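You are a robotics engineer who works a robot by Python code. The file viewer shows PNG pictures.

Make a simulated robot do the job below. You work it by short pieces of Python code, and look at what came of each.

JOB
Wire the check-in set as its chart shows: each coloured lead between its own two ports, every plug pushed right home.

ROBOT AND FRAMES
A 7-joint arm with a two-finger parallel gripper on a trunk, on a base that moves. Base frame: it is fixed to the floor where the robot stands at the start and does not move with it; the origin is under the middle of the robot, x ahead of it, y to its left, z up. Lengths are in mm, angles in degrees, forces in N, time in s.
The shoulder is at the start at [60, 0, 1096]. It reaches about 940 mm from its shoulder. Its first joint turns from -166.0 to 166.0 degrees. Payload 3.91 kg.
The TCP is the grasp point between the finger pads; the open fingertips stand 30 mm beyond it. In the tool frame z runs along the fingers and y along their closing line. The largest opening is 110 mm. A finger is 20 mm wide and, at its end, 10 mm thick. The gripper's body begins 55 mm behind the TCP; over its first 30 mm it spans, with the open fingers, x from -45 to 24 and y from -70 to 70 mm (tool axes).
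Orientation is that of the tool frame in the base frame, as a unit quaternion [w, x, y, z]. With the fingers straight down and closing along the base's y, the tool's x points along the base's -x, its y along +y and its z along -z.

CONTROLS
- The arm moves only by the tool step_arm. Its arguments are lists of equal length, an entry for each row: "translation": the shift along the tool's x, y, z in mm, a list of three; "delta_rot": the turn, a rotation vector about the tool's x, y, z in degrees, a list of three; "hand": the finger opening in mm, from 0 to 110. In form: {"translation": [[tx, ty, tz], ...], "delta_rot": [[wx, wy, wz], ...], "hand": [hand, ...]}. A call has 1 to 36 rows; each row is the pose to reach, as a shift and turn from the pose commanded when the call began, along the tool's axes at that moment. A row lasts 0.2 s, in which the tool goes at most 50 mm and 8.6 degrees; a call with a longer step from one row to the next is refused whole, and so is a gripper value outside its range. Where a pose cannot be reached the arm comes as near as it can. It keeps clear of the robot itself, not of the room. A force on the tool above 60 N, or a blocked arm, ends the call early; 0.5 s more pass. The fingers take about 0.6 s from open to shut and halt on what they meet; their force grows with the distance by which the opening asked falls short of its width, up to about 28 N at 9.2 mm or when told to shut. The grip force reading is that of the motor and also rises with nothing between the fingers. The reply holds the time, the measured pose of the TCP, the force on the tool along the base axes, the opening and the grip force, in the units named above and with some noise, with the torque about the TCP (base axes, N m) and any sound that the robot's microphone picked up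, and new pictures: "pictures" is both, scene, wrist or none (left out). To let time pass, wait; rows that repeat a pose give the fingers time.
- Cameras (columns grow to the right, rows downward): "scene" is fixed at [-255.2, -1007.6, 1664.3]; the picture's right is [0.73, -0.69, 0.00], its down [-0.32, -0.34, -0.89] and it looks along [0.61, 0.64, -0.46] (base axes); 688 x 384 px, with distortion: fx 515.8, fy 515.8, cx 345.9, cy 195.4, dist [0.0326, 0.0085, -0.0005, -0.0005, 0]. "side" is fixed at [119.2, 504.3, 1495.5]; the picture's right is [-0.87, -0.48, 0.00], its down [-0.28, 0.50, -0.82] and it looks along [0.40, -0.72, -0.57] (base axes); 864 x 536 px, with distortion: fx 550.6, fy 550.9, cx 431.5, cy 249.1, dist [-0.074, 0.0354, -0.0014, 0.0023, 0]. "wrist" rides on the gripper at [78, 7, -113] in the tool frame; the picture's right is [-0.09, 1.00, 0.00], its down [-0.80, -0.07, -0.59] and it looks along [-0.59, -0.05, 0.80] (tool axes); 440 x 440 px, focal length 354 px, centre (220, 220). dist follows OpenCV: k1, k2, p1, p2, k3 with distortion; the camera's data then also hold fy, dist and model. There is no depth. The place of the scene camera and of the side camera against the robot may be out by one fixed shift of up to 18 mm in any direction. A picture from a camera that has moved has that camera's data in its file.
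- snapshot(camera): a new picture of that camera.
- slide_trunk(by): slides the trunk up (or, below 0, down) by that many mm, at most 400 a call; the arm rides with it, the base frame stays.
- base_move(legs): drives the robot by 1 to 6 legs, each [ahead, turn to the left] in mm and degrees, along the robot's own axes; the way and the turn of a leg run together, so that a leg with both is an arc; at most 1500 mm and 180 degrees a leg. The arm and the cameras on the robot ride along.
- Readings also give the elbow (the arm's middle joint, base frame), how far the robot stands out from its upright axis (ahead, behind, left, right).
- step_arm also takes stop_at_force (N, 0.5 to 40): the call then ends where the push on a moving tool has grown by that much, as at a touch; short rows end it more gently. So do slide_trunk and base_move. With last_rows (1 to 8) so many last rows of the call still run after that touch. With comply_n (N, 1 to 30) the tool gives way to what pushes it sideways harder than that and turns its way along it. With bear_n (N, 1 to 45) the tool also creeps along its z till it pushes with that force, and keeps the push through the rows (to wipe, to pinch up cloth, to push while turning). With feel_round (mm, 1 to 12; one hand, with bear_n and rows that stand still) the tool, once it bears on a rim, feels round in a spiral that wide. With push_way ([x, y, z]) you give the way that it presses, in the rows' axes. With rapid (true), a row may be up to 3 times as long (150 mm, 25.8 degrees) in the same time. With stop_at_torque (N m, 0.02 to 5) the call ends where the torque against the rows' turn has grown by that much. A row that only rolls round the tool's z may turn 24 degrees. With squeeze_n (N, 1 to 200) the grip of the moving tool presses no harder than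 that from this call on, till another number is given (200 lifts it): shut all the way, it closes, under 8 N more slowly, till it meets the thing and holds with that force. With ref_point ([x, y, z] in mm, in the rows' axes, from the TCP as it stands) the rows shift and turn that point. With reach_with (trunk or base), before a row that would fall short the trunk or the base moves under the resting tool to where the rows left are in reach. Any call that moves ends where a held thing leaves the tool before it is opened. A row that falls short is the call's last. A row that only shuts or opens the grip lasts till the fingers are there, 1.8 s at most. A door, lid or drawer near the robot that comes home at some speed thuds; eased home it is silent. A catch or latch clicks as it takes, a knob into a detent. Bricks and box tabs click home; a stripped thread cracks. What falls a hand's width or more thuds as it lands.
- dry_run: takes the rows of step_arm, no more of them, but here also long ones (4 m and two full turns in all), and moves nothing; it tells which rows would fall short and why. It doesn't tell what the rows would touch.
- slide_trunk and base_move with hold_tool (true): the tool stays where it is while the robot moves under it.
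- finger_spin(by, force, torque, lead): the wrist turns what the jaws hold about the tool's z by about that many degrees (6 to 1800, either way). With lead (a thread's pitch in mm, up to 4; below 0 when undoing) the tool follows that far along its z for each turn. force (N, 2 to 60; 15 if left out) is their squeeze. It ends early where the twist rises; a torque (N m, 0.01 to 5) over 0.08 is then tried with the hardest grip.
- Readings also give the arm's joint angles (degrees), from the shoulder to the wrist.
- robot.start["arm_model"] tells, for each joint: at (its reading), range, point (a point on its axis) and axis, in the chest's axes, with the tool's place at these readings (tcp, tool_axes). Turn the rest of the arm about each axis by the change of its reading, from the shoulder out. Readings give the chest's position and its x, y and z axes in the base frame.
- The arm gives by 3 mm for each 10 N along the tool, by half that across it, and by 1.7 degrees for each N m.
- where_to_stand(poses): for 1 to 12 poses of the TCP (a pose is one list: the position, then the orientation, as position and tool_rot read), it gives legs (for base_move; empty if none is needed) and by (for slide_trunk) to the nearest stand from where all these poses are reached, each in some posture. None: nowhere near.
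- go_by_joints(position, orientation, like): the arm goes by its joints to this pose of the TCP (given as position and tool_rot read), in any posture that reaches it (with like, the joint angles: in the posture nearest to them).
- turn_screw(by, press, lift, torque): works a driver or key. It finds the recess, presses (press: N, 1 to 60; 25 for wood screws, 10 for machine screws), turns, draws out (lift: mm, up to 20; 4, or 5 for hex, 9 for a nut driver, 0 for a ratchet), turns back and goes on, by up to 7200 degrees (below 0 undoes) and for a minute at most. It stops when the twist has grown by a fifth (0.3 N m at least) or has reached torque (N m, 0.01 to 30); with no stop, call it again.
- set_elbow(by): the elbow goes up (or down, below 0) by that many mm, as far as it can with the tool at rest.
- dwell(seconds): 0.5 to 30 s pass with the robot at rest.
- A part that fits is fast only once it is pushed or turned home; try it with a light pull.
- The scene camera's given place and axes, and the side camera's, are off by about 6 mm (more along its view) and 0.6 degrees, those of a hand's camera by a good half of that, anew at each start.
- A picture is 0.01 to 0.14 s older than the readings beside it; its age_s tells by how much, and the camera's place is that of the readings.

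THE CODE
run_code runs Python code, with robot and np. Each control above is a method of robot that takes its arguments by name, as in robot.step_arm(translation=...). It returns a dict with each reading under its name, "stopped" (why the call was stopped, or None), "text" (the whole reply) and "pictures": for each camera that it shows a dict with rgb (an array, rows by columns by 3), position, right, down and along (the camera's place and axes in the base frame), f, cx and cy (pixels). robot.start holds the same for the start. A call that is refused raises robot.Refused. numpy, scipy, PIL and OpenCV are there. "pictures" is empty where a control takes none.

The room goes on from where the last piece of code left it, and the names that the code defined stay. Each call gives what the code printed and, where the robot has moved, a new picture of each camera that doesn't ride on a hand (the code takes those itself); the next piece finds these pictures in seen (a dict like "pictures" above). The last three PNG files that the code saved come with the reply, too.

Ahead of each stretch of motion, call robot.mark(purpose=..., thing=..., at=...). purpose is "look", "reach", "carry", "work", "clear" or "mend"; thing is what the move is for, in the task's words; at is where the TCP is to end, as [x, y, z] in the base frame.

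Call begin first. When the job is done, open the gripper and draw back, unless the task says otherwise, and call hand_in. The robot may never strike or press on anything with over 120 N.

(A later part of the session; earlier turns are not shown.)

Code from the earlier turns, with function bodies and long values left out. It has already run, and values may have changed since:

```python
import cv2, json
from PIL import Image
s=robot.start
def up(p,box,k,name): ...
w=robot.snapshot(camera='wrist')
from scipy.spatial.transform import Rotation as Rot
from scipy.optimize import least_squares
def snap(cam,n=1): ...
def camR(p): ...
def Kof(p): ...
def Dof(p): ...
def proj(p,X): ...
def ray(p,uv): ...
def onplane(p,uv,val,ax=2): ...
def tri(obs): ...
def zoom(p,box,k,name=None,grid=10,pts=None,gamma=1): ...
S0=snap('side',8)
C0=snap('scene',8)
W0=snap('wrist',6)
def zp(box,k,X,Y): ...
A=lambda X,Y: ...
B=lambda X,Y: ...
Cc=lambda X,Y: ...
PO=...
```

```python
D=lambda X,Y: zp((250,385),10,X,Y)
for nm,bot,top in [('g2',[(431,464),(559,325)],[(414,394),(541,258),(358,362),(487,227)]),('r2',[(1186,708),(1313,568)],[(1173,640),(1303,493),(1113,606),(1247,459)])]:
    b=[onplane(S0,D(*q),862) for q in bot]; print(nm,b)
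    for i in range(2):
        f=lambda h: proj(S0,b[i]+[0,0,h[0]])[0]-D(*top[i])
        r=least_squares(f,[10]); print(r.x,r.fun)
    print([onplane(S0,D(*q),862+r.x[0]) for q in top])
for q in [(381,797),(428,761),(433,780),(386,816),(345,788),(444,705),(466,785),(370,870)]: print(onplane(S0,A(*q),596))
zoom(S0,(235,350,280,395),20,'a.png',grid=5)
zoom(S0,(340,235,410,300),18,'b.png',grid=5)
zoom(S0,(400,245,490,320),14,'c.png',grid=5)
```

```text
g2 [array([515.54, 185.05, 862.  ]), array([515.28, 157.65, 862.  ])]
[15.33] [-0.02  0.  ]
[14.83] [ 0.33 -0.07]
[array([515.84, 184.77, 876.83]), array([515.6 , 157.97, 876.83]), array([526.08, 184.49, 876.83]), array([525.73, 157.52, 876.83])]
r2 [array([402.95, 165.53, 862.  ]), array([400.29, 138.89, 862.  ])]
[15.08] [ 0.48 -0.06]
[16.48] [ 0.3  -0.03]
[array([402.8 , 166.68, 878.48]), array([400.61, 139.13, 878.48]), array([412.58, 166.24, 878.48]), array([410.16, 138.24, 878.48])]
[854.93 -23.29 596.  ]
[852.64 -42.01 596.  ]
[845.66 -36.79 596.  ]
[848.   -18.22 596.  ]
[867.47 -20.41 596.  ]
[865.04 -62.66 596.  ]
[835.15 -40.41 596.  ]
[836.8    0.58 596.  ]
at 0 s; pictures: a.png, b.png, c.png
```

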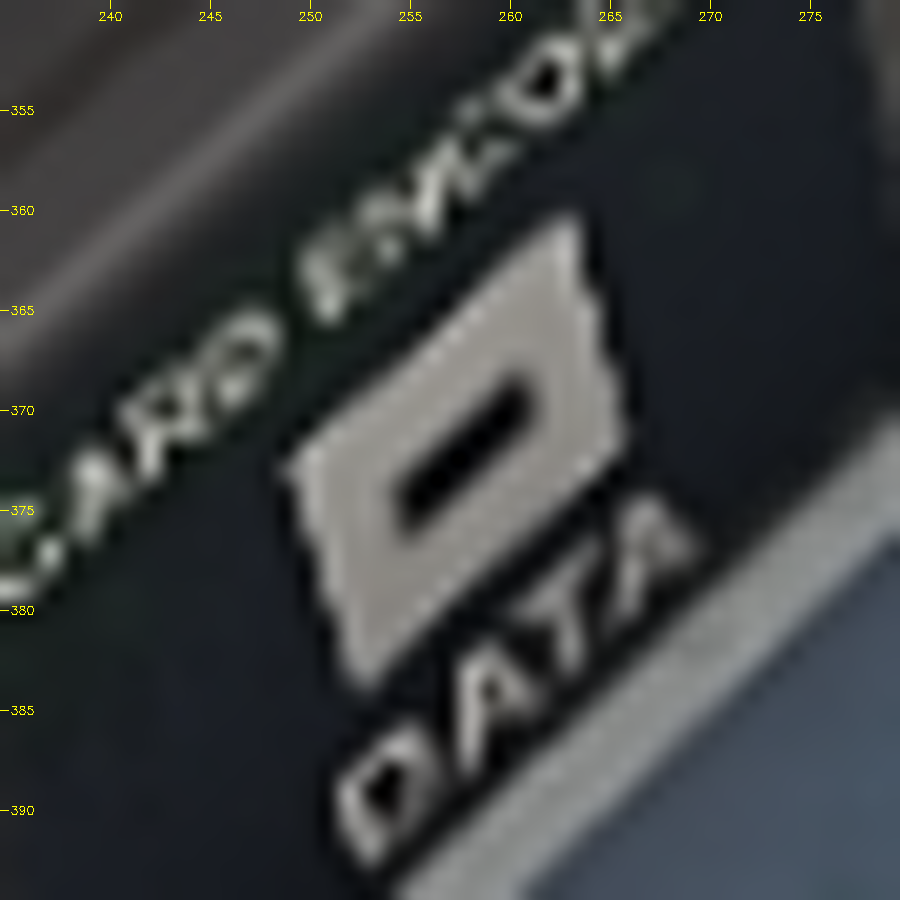

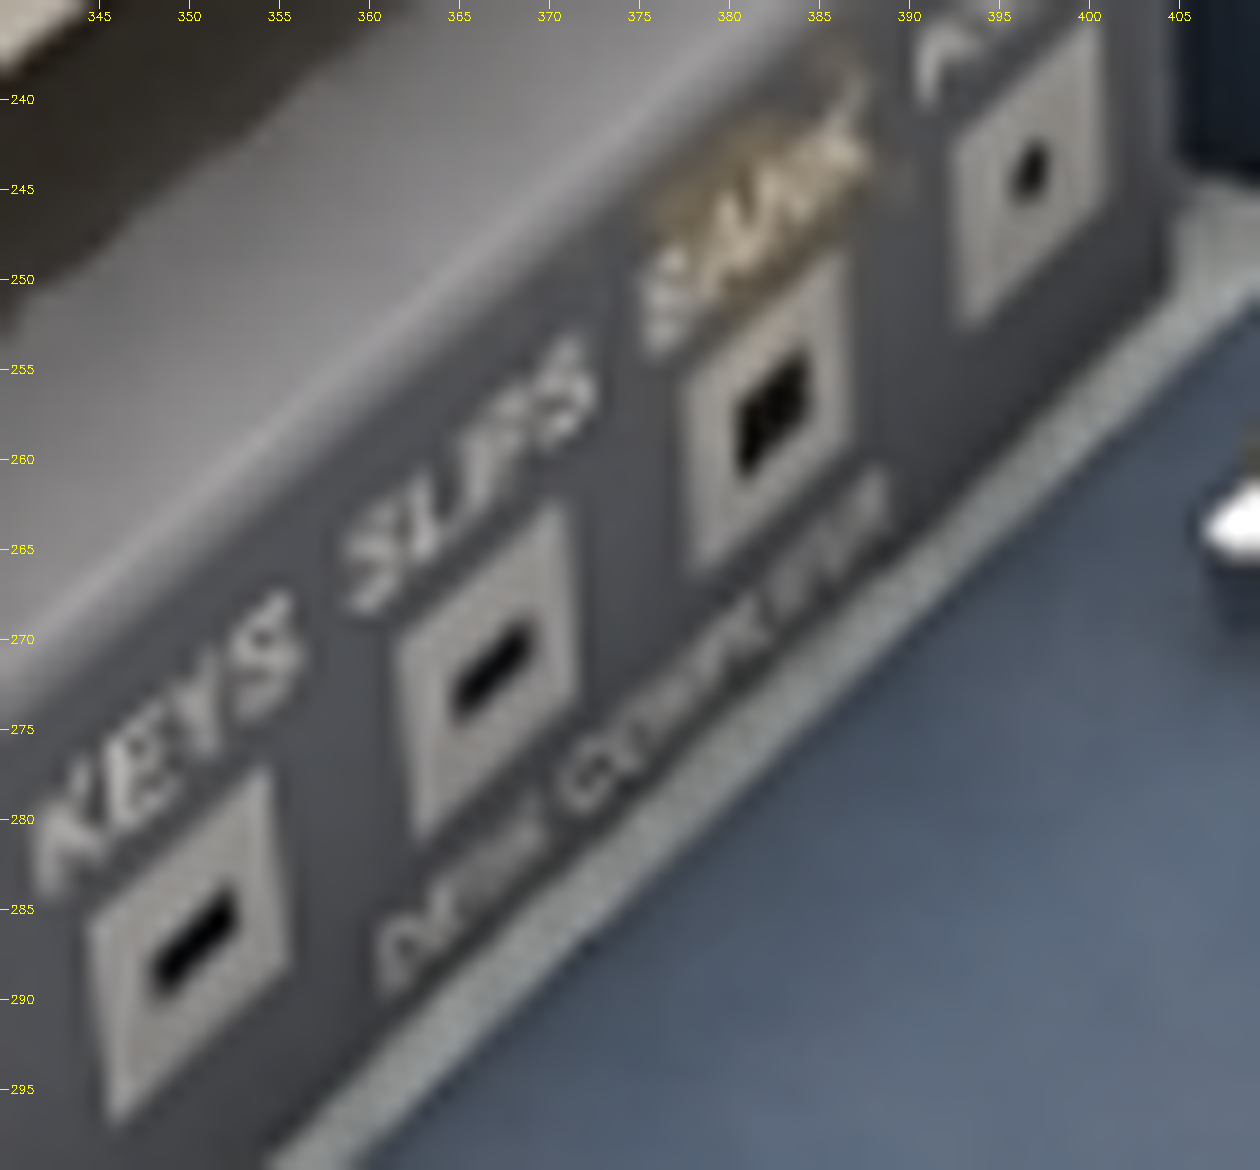

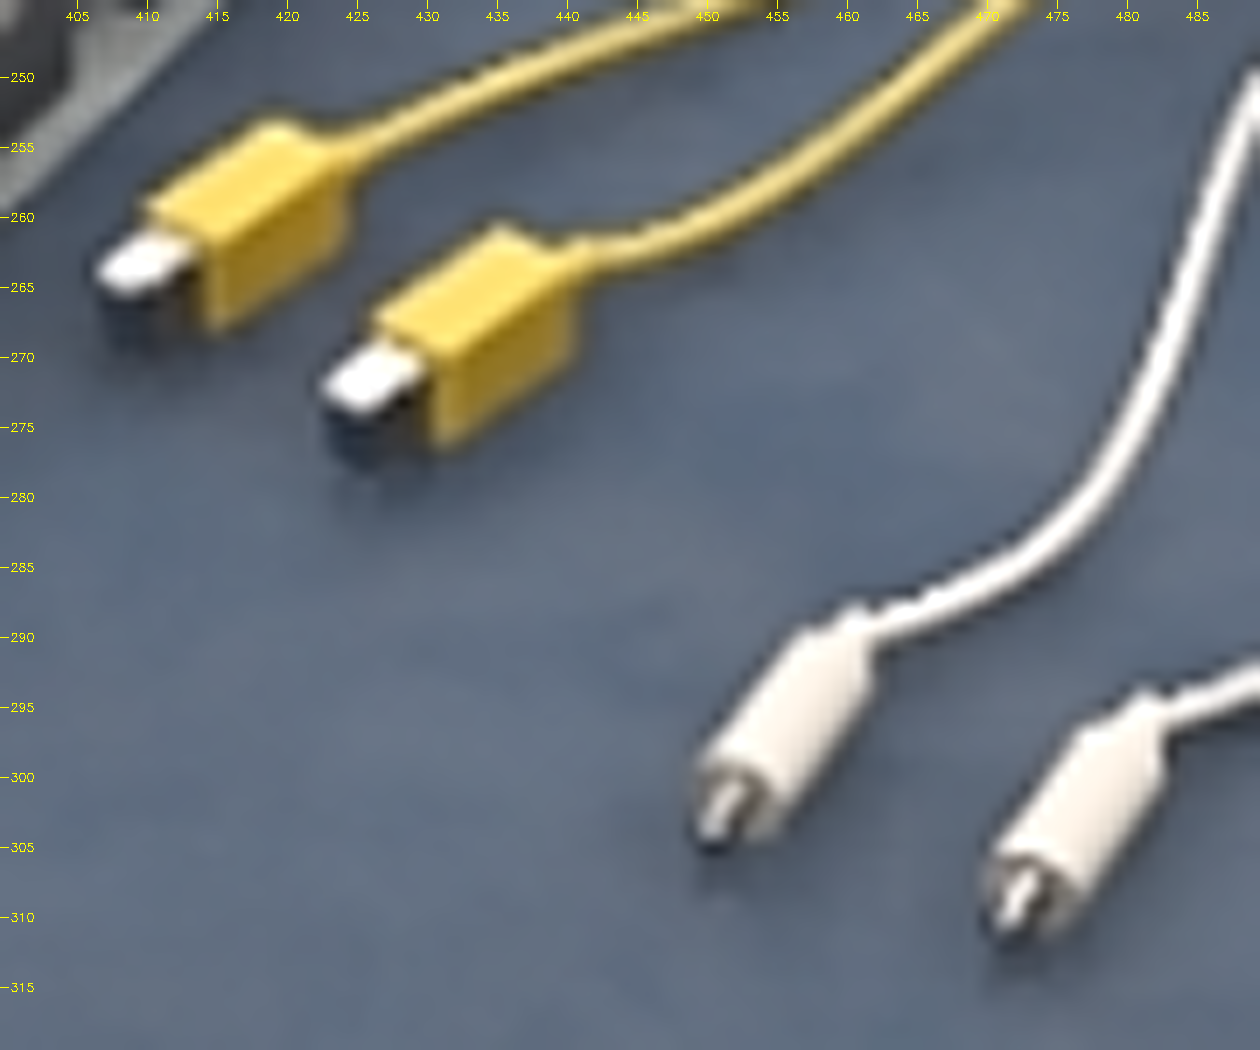

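```python
E=lambda X,Y: zp((235,350),20,X,Y)
print('enc');
for q in [(390,488),(523,370),(540,418),(407,537),(285,468),(573,212),(628,440),(355,692)]: print(onplane(S0,E(*q),596,0))
F=lambda X,Y: zp((340,235),18,X,Y)
print('bank')
for q in [(735,410),(805,350),(810,420),(742,478),(680,383),(845,245),(851,435),(695,578)]: print(onplane(S0,F(*q),596,0))
G=lambda X,Y: zp((400,245),14,X,Y)
b=onplane(S0,G(445,450),862); r=least_squares(lambda h: proj(S0,b+[0,0,h[0]])[0]-G(445,351),[10]); print('y2',b,r.x)
print([onplane(S0,G(*q),862+r.x[0]) for q in [(373,318),(445,351),(575,262),(503,226)]])
H=lambda X,Y: zp((140,150),7,X,Y)
for k,w in [('w2',H(1133,220)),('w1',H(1133,383)),('y2',H(897,667)),('yloop',H(195,620))]:
    a,b=PO[k]; print(k,tri([(S0,a),(W0,w)]),tri([(C0,b),(W0,w)]))
print('shelf edge',[onplane(S0,q,1001) for q in [A(0,572),A(750,0),B(0,622),B(812,0)]])
print('printer top',onplane(S0,A(575,372),596,0),'computer top',onplane(S0,B(115,820),596,0))
print('table corner',onplane(S0,(377,508),862),onplane(S0,(620,119),862))
print(robot.dry_run.__doc__, robot.step_arm.__doc__)
zoom(S0,(590,0,760,180),6,'a.png'); zoom(C0,(185,70,305,245),6,'b.png')
```

```text
enc
[596.   162.51 911.57]
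[596.   149.05 911.09]
[596.   148.69 905.79]
[596.   162.24 906.24]
[596.   170.38 921.06]
[596.   141.43 920.32]
[596.   141.77 896.98]
[596.   169.92 897.49]
bank
[ 596.   -163.37  910.23]
[ 596.   -176.33  909.65]
[ 596.   -176.47  900.74]
[ 596.   -163.81  901.43]
[ 596.   -154.24  919.29]
[ 596.   -184.57  917.72]
[ 596.   -183.69  894.29]
[ 596.   -154.48  894.8 ]
y2 [ 517.04 -212.66  862.  ] [16.62]
[array([ 529.02, -214.4 ,  878.62]), array([ 517.03, -212.66,  878.62]), array([ 511.36, -238.66,  878.62]), array([ 523.84, -241.2 ,  878.62])]
w2 (array([ 401.28, -167.2 ,  878.15]), [array([0.5, 0.5]), array([-0. ,  0.9])]) (array([ 407.94, -163.21,  860.53]), [array([ 0.7, -0.6]), array([ 0.3, -1.6])])
w1 (array([ 440.33, -165.48,  878.46]), [array([0.7, 0.7]), array([-0.1,  1.2])]) (array([ 445.65, -162.08,  863.31]), [array([ 0.7, -0.7]), array([ 0.2, -1.8])])
y2 (array([ 511.58, -214.51,  880.06]), [array([0.7, 0.9]), array([-0.1,  1.4])]) (array([ 521.46, -212.65,  863.2 ]), [array([ 0.3, -0.4]), array([ 0. , -0.9])])
yloop (array([ 470.37, -362.95,  895.56]), [array([0.3, 0.4]), array([-0.1,  0.7])]) (array([ 496.94, -371.74,  861.92]), [array([-0.2,  0.2]), array([-0. ,  0.4])])
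shelf edge [array([ 624.15,  208.73, 1001.  ]), array([ 618.2 ,    0.37, 1001.  ]), array([ 619.73,  -33.17, 1001.  ]), array([ 612.89, -403.26, 1001.  ])]
printer top [596.    89.74 970.84] computer top [596.   -36.5  951.24]
table corner [351.83 221.88 862.  ] [  392.3  -1189.94   862.  ]
None None
at 0 s; pictures: a.png, b.png
```

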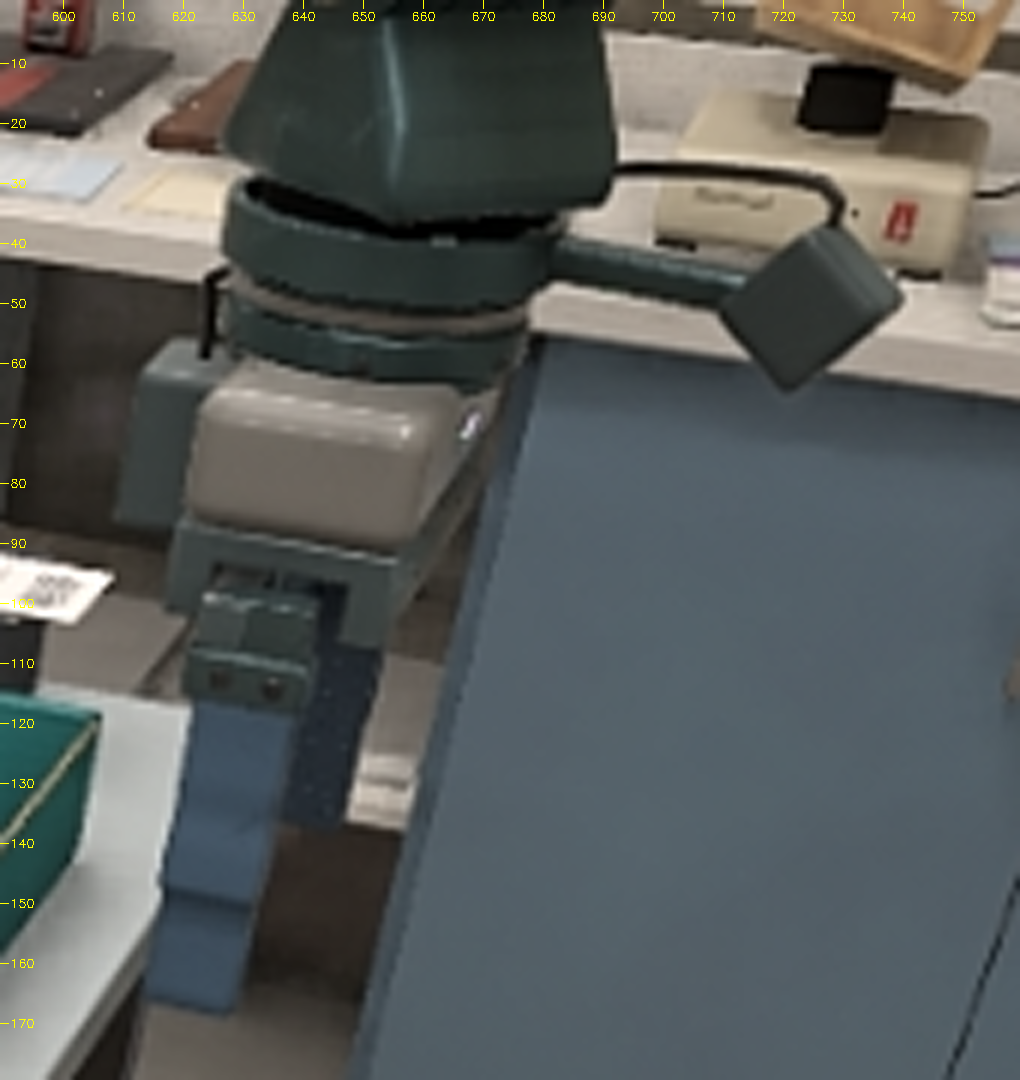

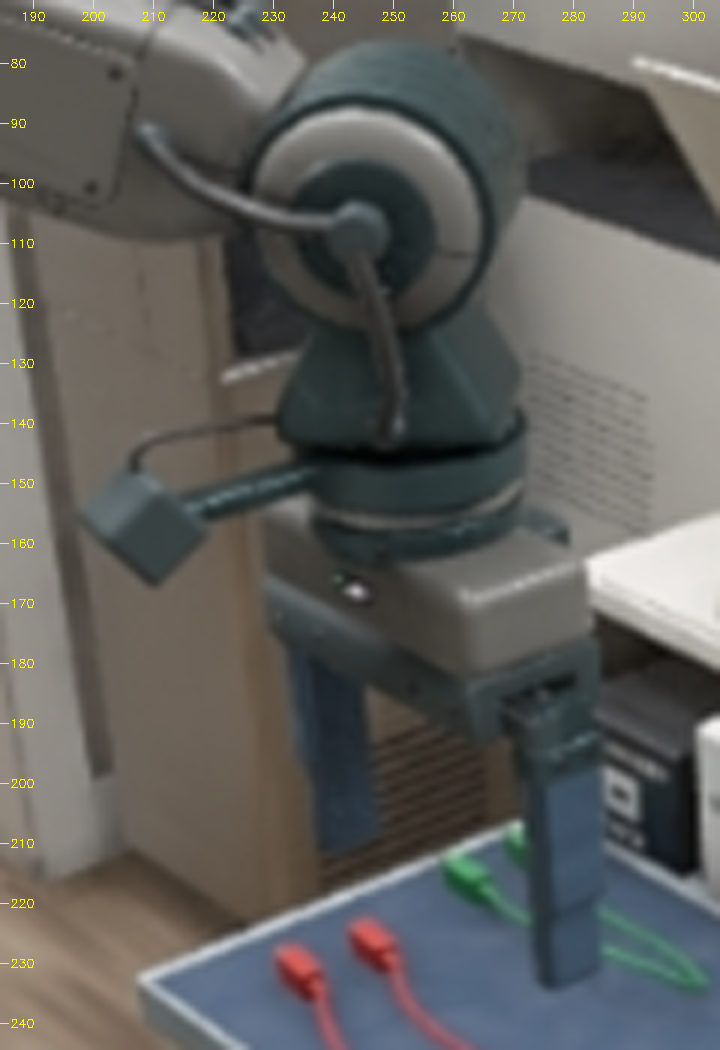

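```python
from scipy.spatial.transform import Slerp
from scipy.interpolate import PchipInterpolator
def q2R(q): return Rot.from_quat([q[1],q[2],q[3],q[0]]).as_matrix()
R0=np.diag([-1.,1,-1])
def Rx(a): return Rot.from_euler('x',a,degrees=True).as_matrix()
def Ry(a): return Rot.from_euler('y',a,degrees=True).as_matrix()
def Rz(a): return Rot.from_euler('z',a,degrees=True).as_matrix()
def ori(yaw,tilt,roll=0): return Rz(yaw)@Rx(roll)@Ry(-tilt)@R0   # fingers lean toward the heading 'yaw'
def ytr(R):
    a=Rot.from_matrix(R@R0.T).as_euler('ZXY',degrees=True); return np.array([a[0],-a[2],a[1]])
TIP=np.array([0,0,30.])
class St: pass
st=St(); st.p=np.array([223.4,-262.,1186.]); st.R=R0.copy(); st.h=110.; st.log=[]
def cur(): return np.r_[st.p+st.R@TIP,ytr(st.R),st.h]
def plan(wps,v=200,w=38,minrows=2,start=None):
    # waypoints: fingertip x,y,z,yaw,tilt,roll,hand
    W=np.array([cur() if start is None else start]+[np.array(x,float) for x in wps])
    d=[max(np.linalg.norm(b[:3]-a[:3])/v,np.linalg.norm(b[3:6]-a[3:6])/w,1e-3) for a,b in zip(W[:-1],W[1:])]
    t=np.r_[0,np.cumsum(d)]; f=PchipInterpolator(t,W)
    n=max(minrows,int(np.ceil(t[-1]/.2))+1)
    while True:
        vel=np.minimum(1,np.minimum(np.arange(n)+.7,n-np.arange(n)-.5)/2.0); s=np.cumsum(vel)/vel.sum()*t[-1]
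        X=f(np.r_[0,s]); Rs=[ori(*x[3:6]) for x in X]; Ps=[x[:3]-R@TIP for x,R in zip(X,Rs)]
        ok=all(np.linalg.norm(Ps[i+1]-Ps[i])<49 and np.degrees(Rot.from_matrix(Rs[i].T@Rs[i+1]).magnitude())<8.3 for i in range(n))
        if ok: break
        n+=1
    return [(P,R,float(np.clip(x[6],0,110))) for P,R,x in list(zip(Ps,Rs,X))[1:]]
def rows(ps):
    return dict(translation=[(st.R.T@(P-st.p)).tolist() for P,R,h in ps],delta_rot=[np.degrees(Rot.from_matrix(st.R.T@R).as_rotvec()).tolist() for P,R,h in ps],hand=[h for P,R,h in ps])
def run(ps,quiet=False,**kw):
    r=robot.step_arm(**rows(ps),**kw); st.r=r; st.log.append(r)
    st.mp=np.array(r['position']); st.mR=q2R(r['tool_rot'])
    st.p,st.R,st.h=ps[-1]
    if r['stopped'] or 'bear_n' in kw or 'comply_n' in kw: st.p,st.R=st.mp.copy(),st.mR.copy()
    if not quiet:
        print('t',r['time'],'stop',r['stopped'],'tip',st.mp+st.mR@TIP,ytr(st.mR),'F',r['ft_force'],'T',r['torque'],'w',r['grip_width'],r['grip_force'])
        ex={k:v for k,v in r.items() if k not in robot.start}
        if ex: print('   ',ex)
    return r
def go(wps,v=200,w=38,minrows=2,hold=0,**kw):
    ps=plan(wps,v,w,minrows); ps=ps+[ps[-1]]*hold
    return run(ps,**kw)
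def dry(wps): print(robot.dry_run(**rows([(np.array(x[:3])-ori(*x[3:6])@TIP,ori(*x[3:6]),x[6]) for x in wps]))['text'])
print(cur())
for i in range(3):
    p=snap('wrist'); print(p['position'],p['along']*100)
dry([[510,-220,955,0,20,0,110],[515,-220,900,78,20,0,30],[515,-220,868,78,20,0,30],[580,-173,897,0,20,0,30],[580,-425,897,0,20,0,30],[520,170,868,90,20,0,30],[405,150,868,90,20,0,30],[580,153,897,0,20,0,30],[400,-170,868,90,20,0,30]])
```

```text
[ 223.4 -262.  1156.    -0.    -0.     0.   110. ]
[ 146.4 -256.1 1298.4] [ 59.23  -5.29 -80.4 ]
[ 146.4 -256.1 1298.4] [ 59.23  -5.29 -80.4 ]
[ 146.4 -256.1 1298.4] [ 59.23  -5.29 -80.4 ]
every row is in reach
at 0 s; pictures: scene, side
```

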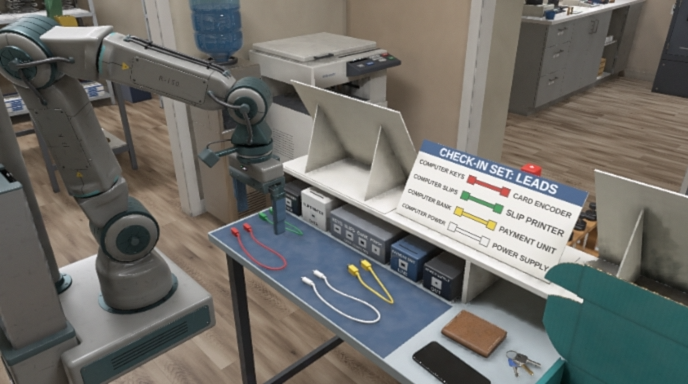

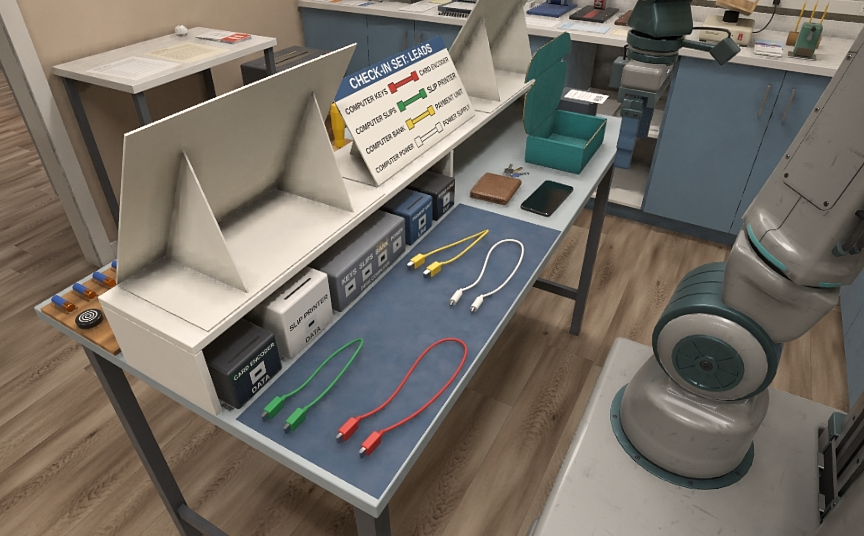

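```python
robot.mark(purpose='reach',thing='yellow lead plug',at=[500,-205,958])
r=go([[510,-205,930,5,20,0,100]])
print(r['text'])
W1=snap('wrist',8);S1=snap('side',4);C1=snap('scene',4)
print(W1['position'])
zoom(W1,(0,0,440,300),3,'a.png',grid=20)
zoom(W1,(140,170,350,275),7,'b.png')
```

```text
t 2.6 stop None tip [ 509.14 -205.78  928.28] [ 5.01 19.83  0.05] F [0.0, 1.4, -0.3] T [-0.05, 0.0, 0.02] w 100.0 0.0
    {"joints allow a turn about the tool's z of": [270.0, -200.0]}
time: 2.6
position: [499.0, -206.7, 956.5]
tool_rot: [0.172, -0.043, 0.984, 0.008]
ft_force: [0.0, 1.4, -0.3]
torque: [-0.05, 0.0, 0.02]
grip_width: 100.0
grip_force: 0.0
joint angles: [12.0, 27.5, -21.4, 120.4, 53.2, 26.4, -81.8]
elbow: [261.9, -57.4, 1416.9]
joints allow a turn about the tool's z of: [270.0, -200.0]
trunk travel left (down, up): [-541.0, 69.0]
robot x, y, heading: [1.7, -4.1, 0.1]
stands out: [523.0, 250.0, 258.0, 274.0]
chest position: [-0.3, -0.4, 1096.6]
chest axes: [[1.0, 0.0, -0.0001], [0.0, 1.0, 0.0], [0.0001, 0.0, 1.0]]
[ 387.7 -208.8 1036.3]
at 3 s; pictures: scene, side, a.png, b.png
```

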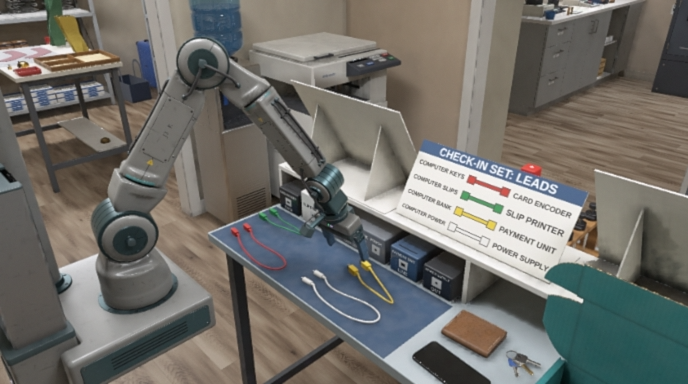

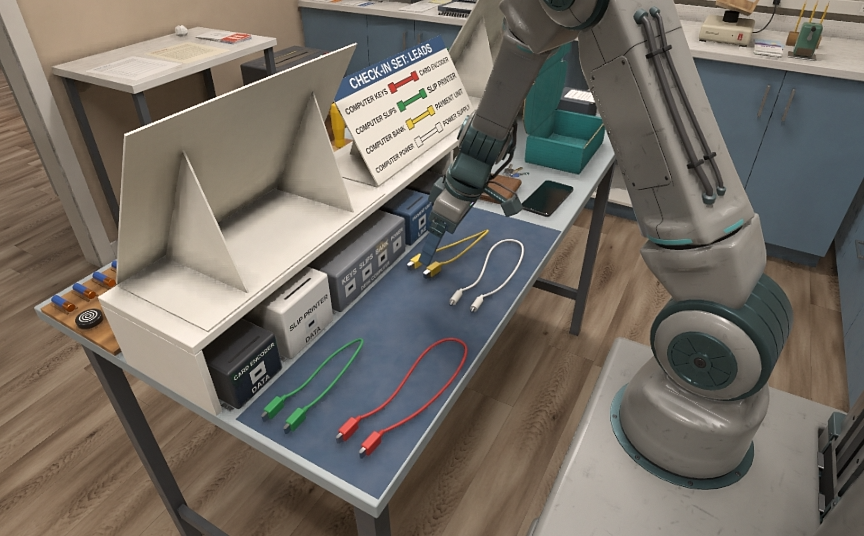

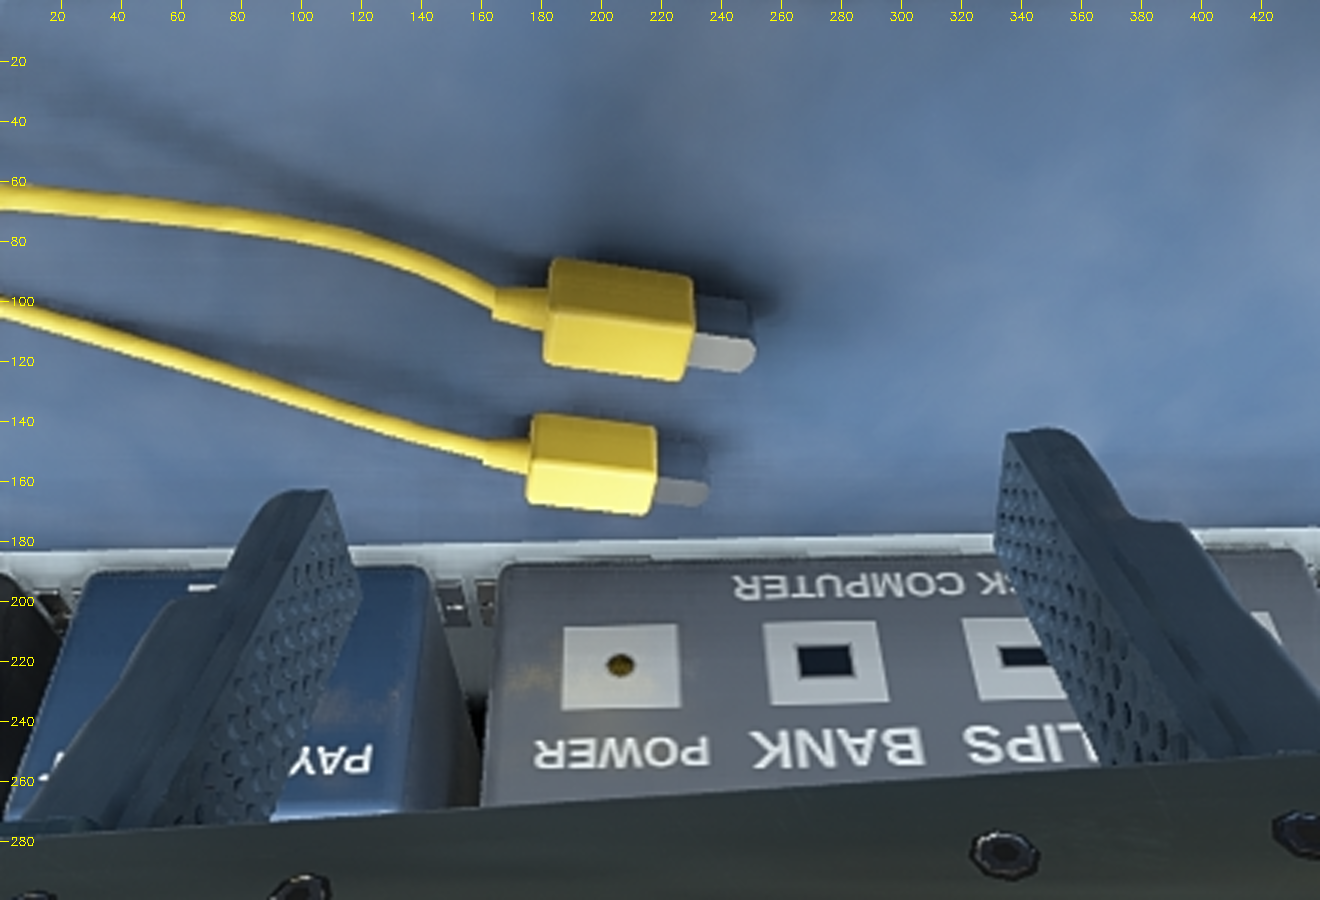

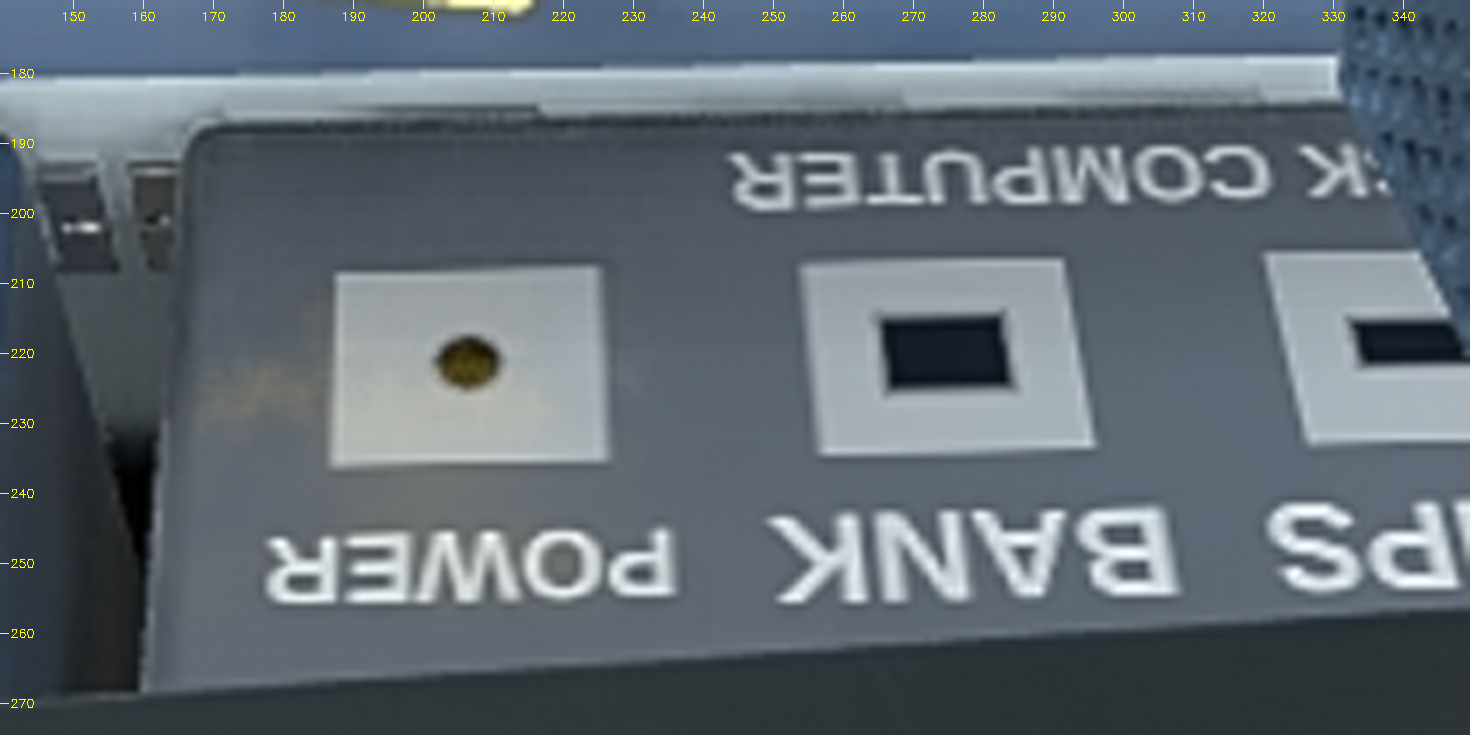

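```python
# nominal camera mount, from start reading
Rt0=q2R(robot.start['tool_rot']); pt0=np.array(robot.start['position'])
print(Rt0.T@(W0['position']-pt0), (camR(W0)@Rt0)*100)
print(st.mR.T@(W1['position']-st.mp), (camR(W1)@st.mR)*100)
mt=(Rt0.T@(W0['position']-pt0)+st.mR.T@(W1['position']-st.mp))/2
mR=Rot.from_matrix([camR(W0)@Rt0,camR(W1)@st.mR]).mean().as_matrix()
def toolpose(W):
    R=camR(W).T@mR; return W['position']-R@mt,R
def fing(w): return np.array([[sx*10,sy*w/2,30] for sy in(-1,1) for sx in (1,-1)])
p,R=toolpose(W1); uv=proj(W1,p+fing(100)@R.T); print(uv)
a=zoom(W1,(60,140,140,230),9,pts=uv); b=zoom(W1,(310,125,390,215),9,pts=uv); Image.fromarray(np.hstack([a,b])).save('a.png')
zoom(W1,(150,75,270,180),11,'b.png')
X=p+fing(100)@R.T
a=zoom(S1,(405,180,495,275),8,pts=proj(S1,X)); b=zoom(C1,(295,180,385,275),8,pts=proj(C1,X)); Image.fromarray(np.hstack([a,b])).save('c.png')
```

```text
[  76.59    5.25 -112.5 ] [[ -9.15  99.58  -0.04]
 [-80.06  -7.38 -59.46]
 [-59.22  -5.41  80.4 ]]
[  77.4     7.71 -112.74] [[ -8.77  99.61   0.09]
 [-80.07  -7.   -59.49]
 [-59.26  -5.29  80.38]]
[[107.   158.96]
 [118.66 196.75]
 [335.03 140.07]
 [330.59 180.46]]
at 3 s; pictures: a.png, b.png, c.png
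```

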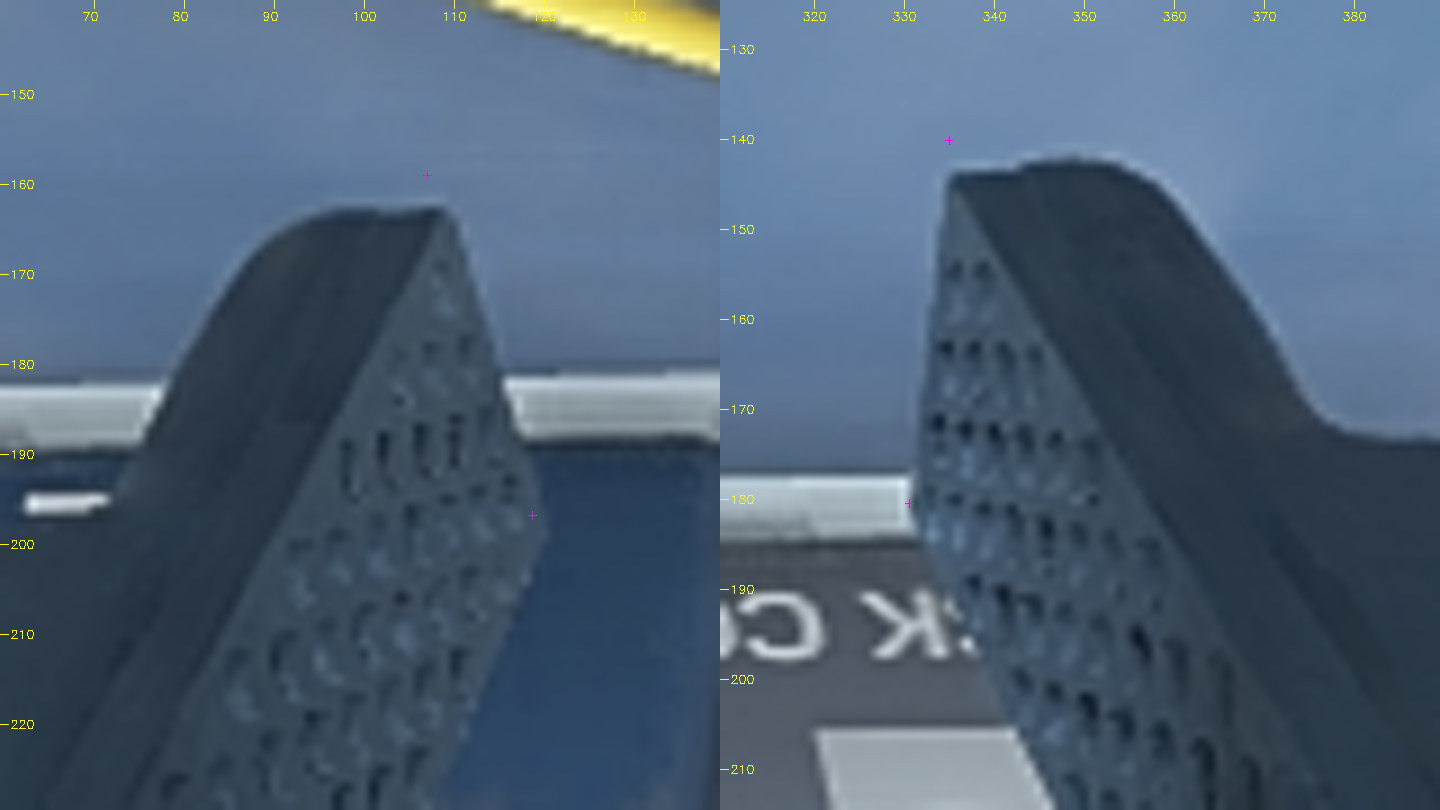

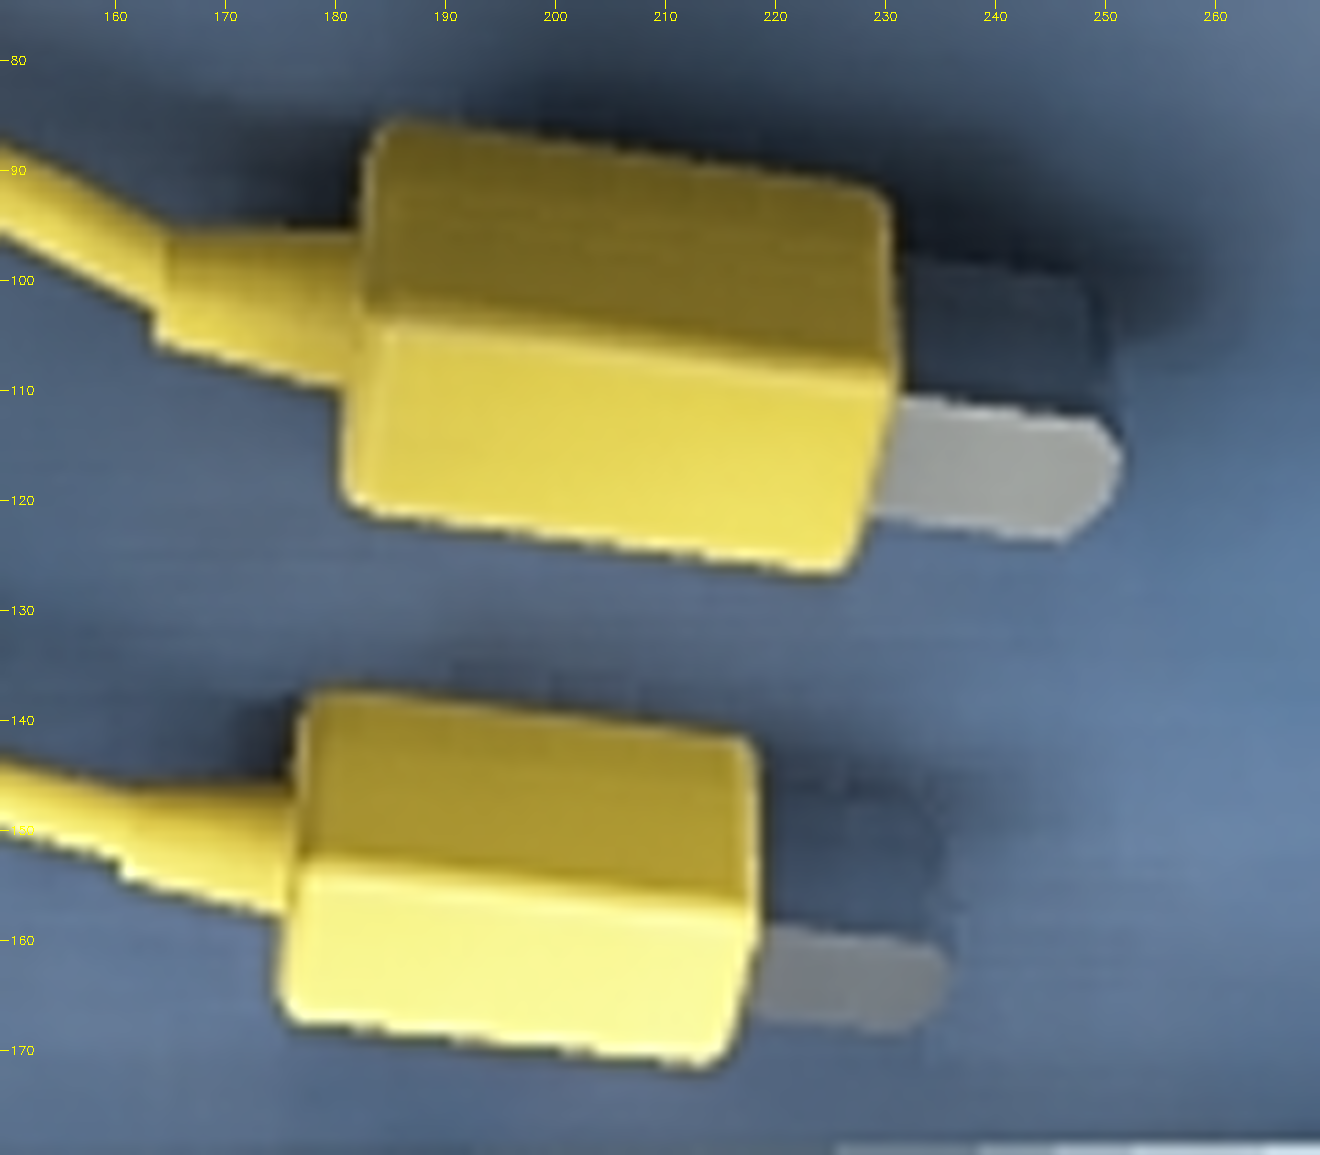

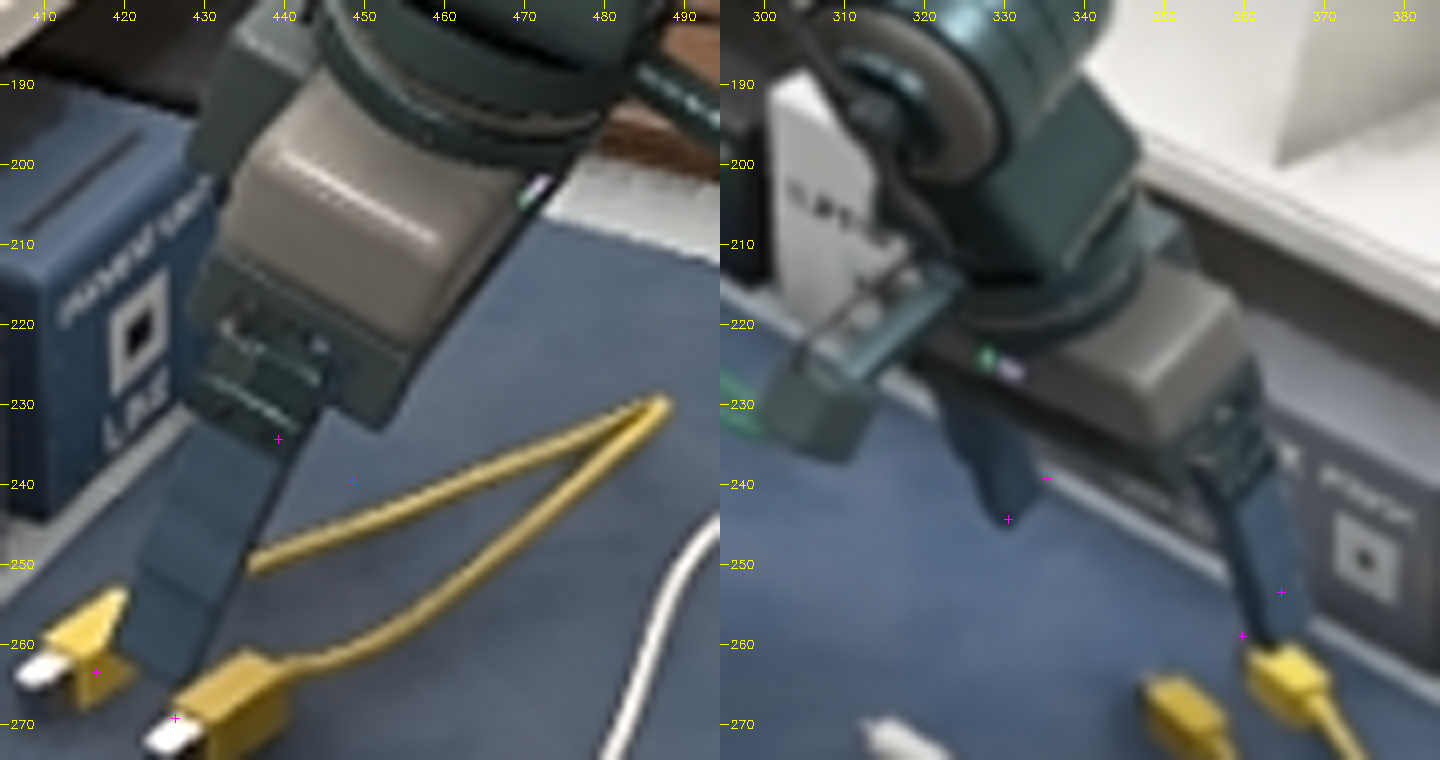

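```python
I1=lambda X,Y: zp((150,75),11,X,Y); J1=lambda X,Y: zp((140,170),7,X,Y)
def corr(p,c):
    q=dict(p); M=camR(p); q['position']=p['position']+M.T@c[:3]; M=Rot.from_rotvec(np.radians(c[3:])).as_matrix()@M
    q['right'],q['down'],q['along']=M; return q
OBS=[] # (cam kind, picture, point name or fixed xyz, uv, sigma)
names=['enc','prn','keys','slips','bank','power','pay','psu']
for k in names+['matcorner','gusset','chart','w1','w2','y2','y1']:
    sg=.3 if k in names else .6
    OBS+= [('s',S0,k,PO[k][0],sg),('c',C0,k,PO[k][1],sg)]
OBS+=[('w',W0,'w2',H(1133,220),.6),('w',W0,'w1',H(1133,383),.6),('w',W0,'y2',H(897,667),.5),('w',W1,'y2',I1(615,350),.7),('w',W1,'y1',I1(522,878),.7),
 ('w',W1,'power',J1(468,362),.3),('w',W1,'bank',J1(946,353),.3)]
OBS+=[('s',S0,'tc',np.array([377.,507.5]),1.5),('c',C0,'tc',zp((200,195),12,92,456),.7)]
p,R=toolpose(W1); X=p+fing(100)@R.T
for x,uv in zip(X,[zp((60,140),9,450,205),zp((60,140),9,552,540),zp((310,125),9,947-720,172),zp((310,125),9,912-720,530)]): OBS.append(('w',W1,x,uv,1.))
Xo=p+np.array([[10,58,29],[-10,58,29]])@R.T
OBS+=[('s',S1,Xo[0],zp((405,180),8,195,692),1),('s',S1,Xo[1],zp((405,180),8,113,650),1),('c',C1,X[2],zp((295,180),8,1012-720,533),1),('c',C1,X[3],zp((295,180),8,1050-720,492),1)]
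p,R=toolpose(W0); Xo=p+np.array([[10,63,29],[-10,63,29],[10,-63,29],[-10,-63,29]])@R.T
OBS+=[('s',S0,Xo[0],zp((590,0),6,235,1018),1),('s',S0,Xo[1],zp((590,0),6,140,1000),1),('c',C0,Xo[2],zp((185,70),6,552,990),1),('c',C0,Xo[3],zp((185,70),6,602,972),1)]
def bundle(show=True):
    global CW,CS,CC,PT
    free=sorted({o[2] for o in OBS if isinstance(o[2],str) and o[2] not in names})
    def unpack(x):
        P={k:np.array([x[18]+x[20]*x[21+i]/1000,x[21+i],x[19]]) for i,k in enumerate(names)}
        P.update({k:x[29+3*i:32+3*i] for i,k in enumerate(free)})
        return {'w':x[:6],'s':x[6:12],'c':x[12:18]},P
    def f(x):
        c,P=unpack(x); r=[]
        for kind,pic,k,uv,sg in OBS: r+=list((proj(corr(pic,c[kind]),P[k] if isinstance(k,str) else k)[0]-uv)/sg)
        r+=list(c['w']/[2,2,3,.3,.3,.3])+list(c['s']/[12,12,12,.6,.6,.6])+list(c['c']/[12,12,12,.6,.6,.6])
        return np.array(r)
    x0=np.r_[np.zeros(18),596,899,0,[153,33,-73,-123,-173,-223,-319,-425],np.concatenate([tri([(o[1],o[3]) for o in OBS if isinstance(o[2],str) and o[2]==k])[0] for k in free])]
    r=least_squares(f,x0,loss='soft_l1',f_scale=2); c,PT=unpack(r.x); CW,CS,CC=c['w'],c['s'],c['c']
    sd=np.sqrt(np.diag(np.linalg.inv(r.jac.T@r.jac)))
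    if show:
        print(c,'rms',np.sqrt(np.mean(r.fun**2)),'sd',sd[:6],sd[18:29]); 
        for k in PT: print(k,PT[k])
bundle()
W=corr(W1,CW)
def f(x):
    cx,cy,cz,yaw,L,w,h,tl,tw,th=x; Rm=Rz(yaw); c=np.array([cx,cy,cz])
    pts=[(-L/2,w/2,h/2),(L/2,w/2,h/2),(L/2,-w/2,h/2),(-L/2,-w/2,h/2),(-L/2,w/2,-h/2),(L/2,w/2,-h/2),(L/2+tl-1.5,tw/2,th/2),(L/2+tl-1.5,-tw/2,th/2),(L/2+tl-1.5,tw/2,-th/2)]
    ob=[(365,318),(903,378),(850,582),(335,512),(372,115),(892,190),(1095,420),(1065,543),(1085,275)]
    return np.r_[(proj(W,c+np.array(pts)@Rm.T)-[I1(*o) for o in ob]).ravel(),(cz-PT['y2'][2])*10]
r=least_squares(f,[515,-215,872,78,27,12,16,11,8,12]); print(r.x,r.fun)
print('mat edge',[onplane(W,J1(*q),PT['y2'][2]-8.5) for q in [(0,73),(1330,57)]])
print('slot',[onplane(W,J1(*q),PT['bank'][0],0) for q in [(880,318),(1003,316),(1012,387),(887,389),(800,263),(1062,258),(1097,446),(819,454)]])
```

```text
{'w': array([-1.13, -1.4 , -1.95,  0.11, -0.19,  0.02]), 's': array([-2.74,  8.64, -2.71,  0.11,  0.23,  0.5 ]), 'c': array([-0.31,  1.25, 12.63, -0.17, -0.03, -0.42])} rms 0.36793721187996886 sd [0.47 0.43 0.68 0.12 0.12 0.17] [1.54 1.   5.01 1.83 1.4  1.02 0.89 0.43 0.36 1.03 1.48]
enc [600.55 162.57 893.52]
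prn [600.81  41.79 893.52]
keys [601.04 -63.52 893.52]
slips [ 601.15 -113.67  893.52]
bank [ 601.26 -163.71  893.52]
power [ 601.37 -213.82  893.52]
pay [ 601.58 -309.95  893.52]
psu [ 601.81 -415.31  893.52]
chart [ 653.99 -233.58  996.2 ]
gusset [ 637.72 -134.98  997.18]
matcorner [ 596.79 -471.12  857.87]
tc [350.25 230.93 857.11]
w1 [ 445.33 -161.64  867.43]
w2 [ 405.94 -163.72  866.85]
y1 [ 558.69 -218.85  867.73]
y2 [ 519.28 -212.07  867.99]
[ 519.4  -212.04  867.99   79.97   27.39   12.96   15.63   12.54    8.26   11.62] [-0.22 -0.52  0.04  0.43  0.26 -0.36  0.36  0.33 -0.11  0.09 -0.29 -0.19  0.45  0.07 -0.32  0.03 -0.17  0.14 -0.  ]
mat edge [array([ 593.53, -264.2 ,  859.49]), array([ 595.16, -117.82,  859.49])]
slot [array([ 601.26, -170.19,  889.01]), array([ 601.26, -157.13,  889.1 ]), array([ 601.26, -157.35,  898.04]), array([ 601.26, -170.37,  897.94]), array([ 601.26, -178.05,  881.64]), array([ 601.26, -149.79,  881.71]), array([ 601.26, -149.59,  905.44]), array([ 601.26, -178.13,  905.63])]
at 3 s; pictures: none, as the robot has not moved
```

```python
MAT=860.; TILT=15.; DZ=10*np.sin(np.radians(TILT))
p,R=toolpose(W1); print('tip by cam',p+R@TIP,ytr(R))
S=corr(S1,CS)
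for q in [(380,432),(183,322)]:
    d=R.T@ray(S,zp((405,180),8,*q)); o=R.T@(S['position']-p); print('rail',o+d*(-55-o[2])/d[2])
S=corr(S0,CS)
print('tops',[onplane(S,q,602,0) for q in [A(195,800),A(575,372),B(115,820),B(585,410),B(630,378),B(815,232)]])
print('shelf edge',[onplane(S,q,996) for q in [A(0,572),A(750,0),B(0,622),B(812,0)]])
def pf(c,yaw,a,n,h,hand,tilt=None,roll=0):
    v=Rz(yaw)@[a,n,0]; return [c[0]+v[0],c[1]+v[1],MAT+DZ+h,yaw,TILT if tilt is None else tilt,roll,hand]
def mark(purpose,thing,w): robot.mark(purpose=purpose,thing=thing,at=(np.array(w[:3])-ori(*w[3:6])@TIP).round(1).tolist())
MOUNT=[(pt0,Rt0,W0),(st.mp,st.mR,W1)]
def look(n=6):
    W=snap('wrist',n); MOUNT.append((st.mp,st.mR,W)); p,R=toolpose(W); print('tip by cam',p+R@TIP,ytr(R),'cmd',cur()); return W
c=[519.4,-212.]; yw=80
wp=[pf(c,yw,4,4,36,32),pf(c,yw,4,4.5,12.5,32)]
mark('reach','yellow lead plug',wp[-1])
go(wp,v=90)
W2=look(); zoom(W2,(0,0,440,300),3,'a.png',grid=20); zoom(W2,(110,110,280,240),8,'b.png')
```

```text
tip by cam [ 508.63 -204.54  928.28] [ 5.1  19.84 -0.02]
rail [ 22.74  54.97 -55.  ]
rail [-23.27  56.28 -55.  ]
tops [array([602.  , 209.01, 933.43]), array([602.  ,  95.37, 956.12]), array([602.  , -31.5 , 937.43]), array([ 602.  , -239.86,  938.26]), array([ 602.  , -263.3 ,  936.09]), array([ 602.  , -368.6 ,  931.28])]
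shelf edge [array([619.99, 221.81, 996.  ]), array([615.95,  14.45, 996.  ]), array([617.77, -18.9 , 996.  ]), array([ 614.28, -387.54,  996.  ])]
t 6.9 stop None tip [ 515.54 -206.85  874.72] [80.1  15.01 -0.01] F [-0.1, -0.2, 0.3] T [-0.02, 0.0, -0.01] w 32.9 0.0
    {"joints allow a turn about the tool's z of": [330.0, -110.0]}
tip by cam [ 516.23 -208.44  874.98] [80.19 15.11 -0.02] cmd [ 515.66 -207.28  875.09   80.     15.      0.     32.  ]
at 7 s; pictures: scene, side, a.png, b.png
```

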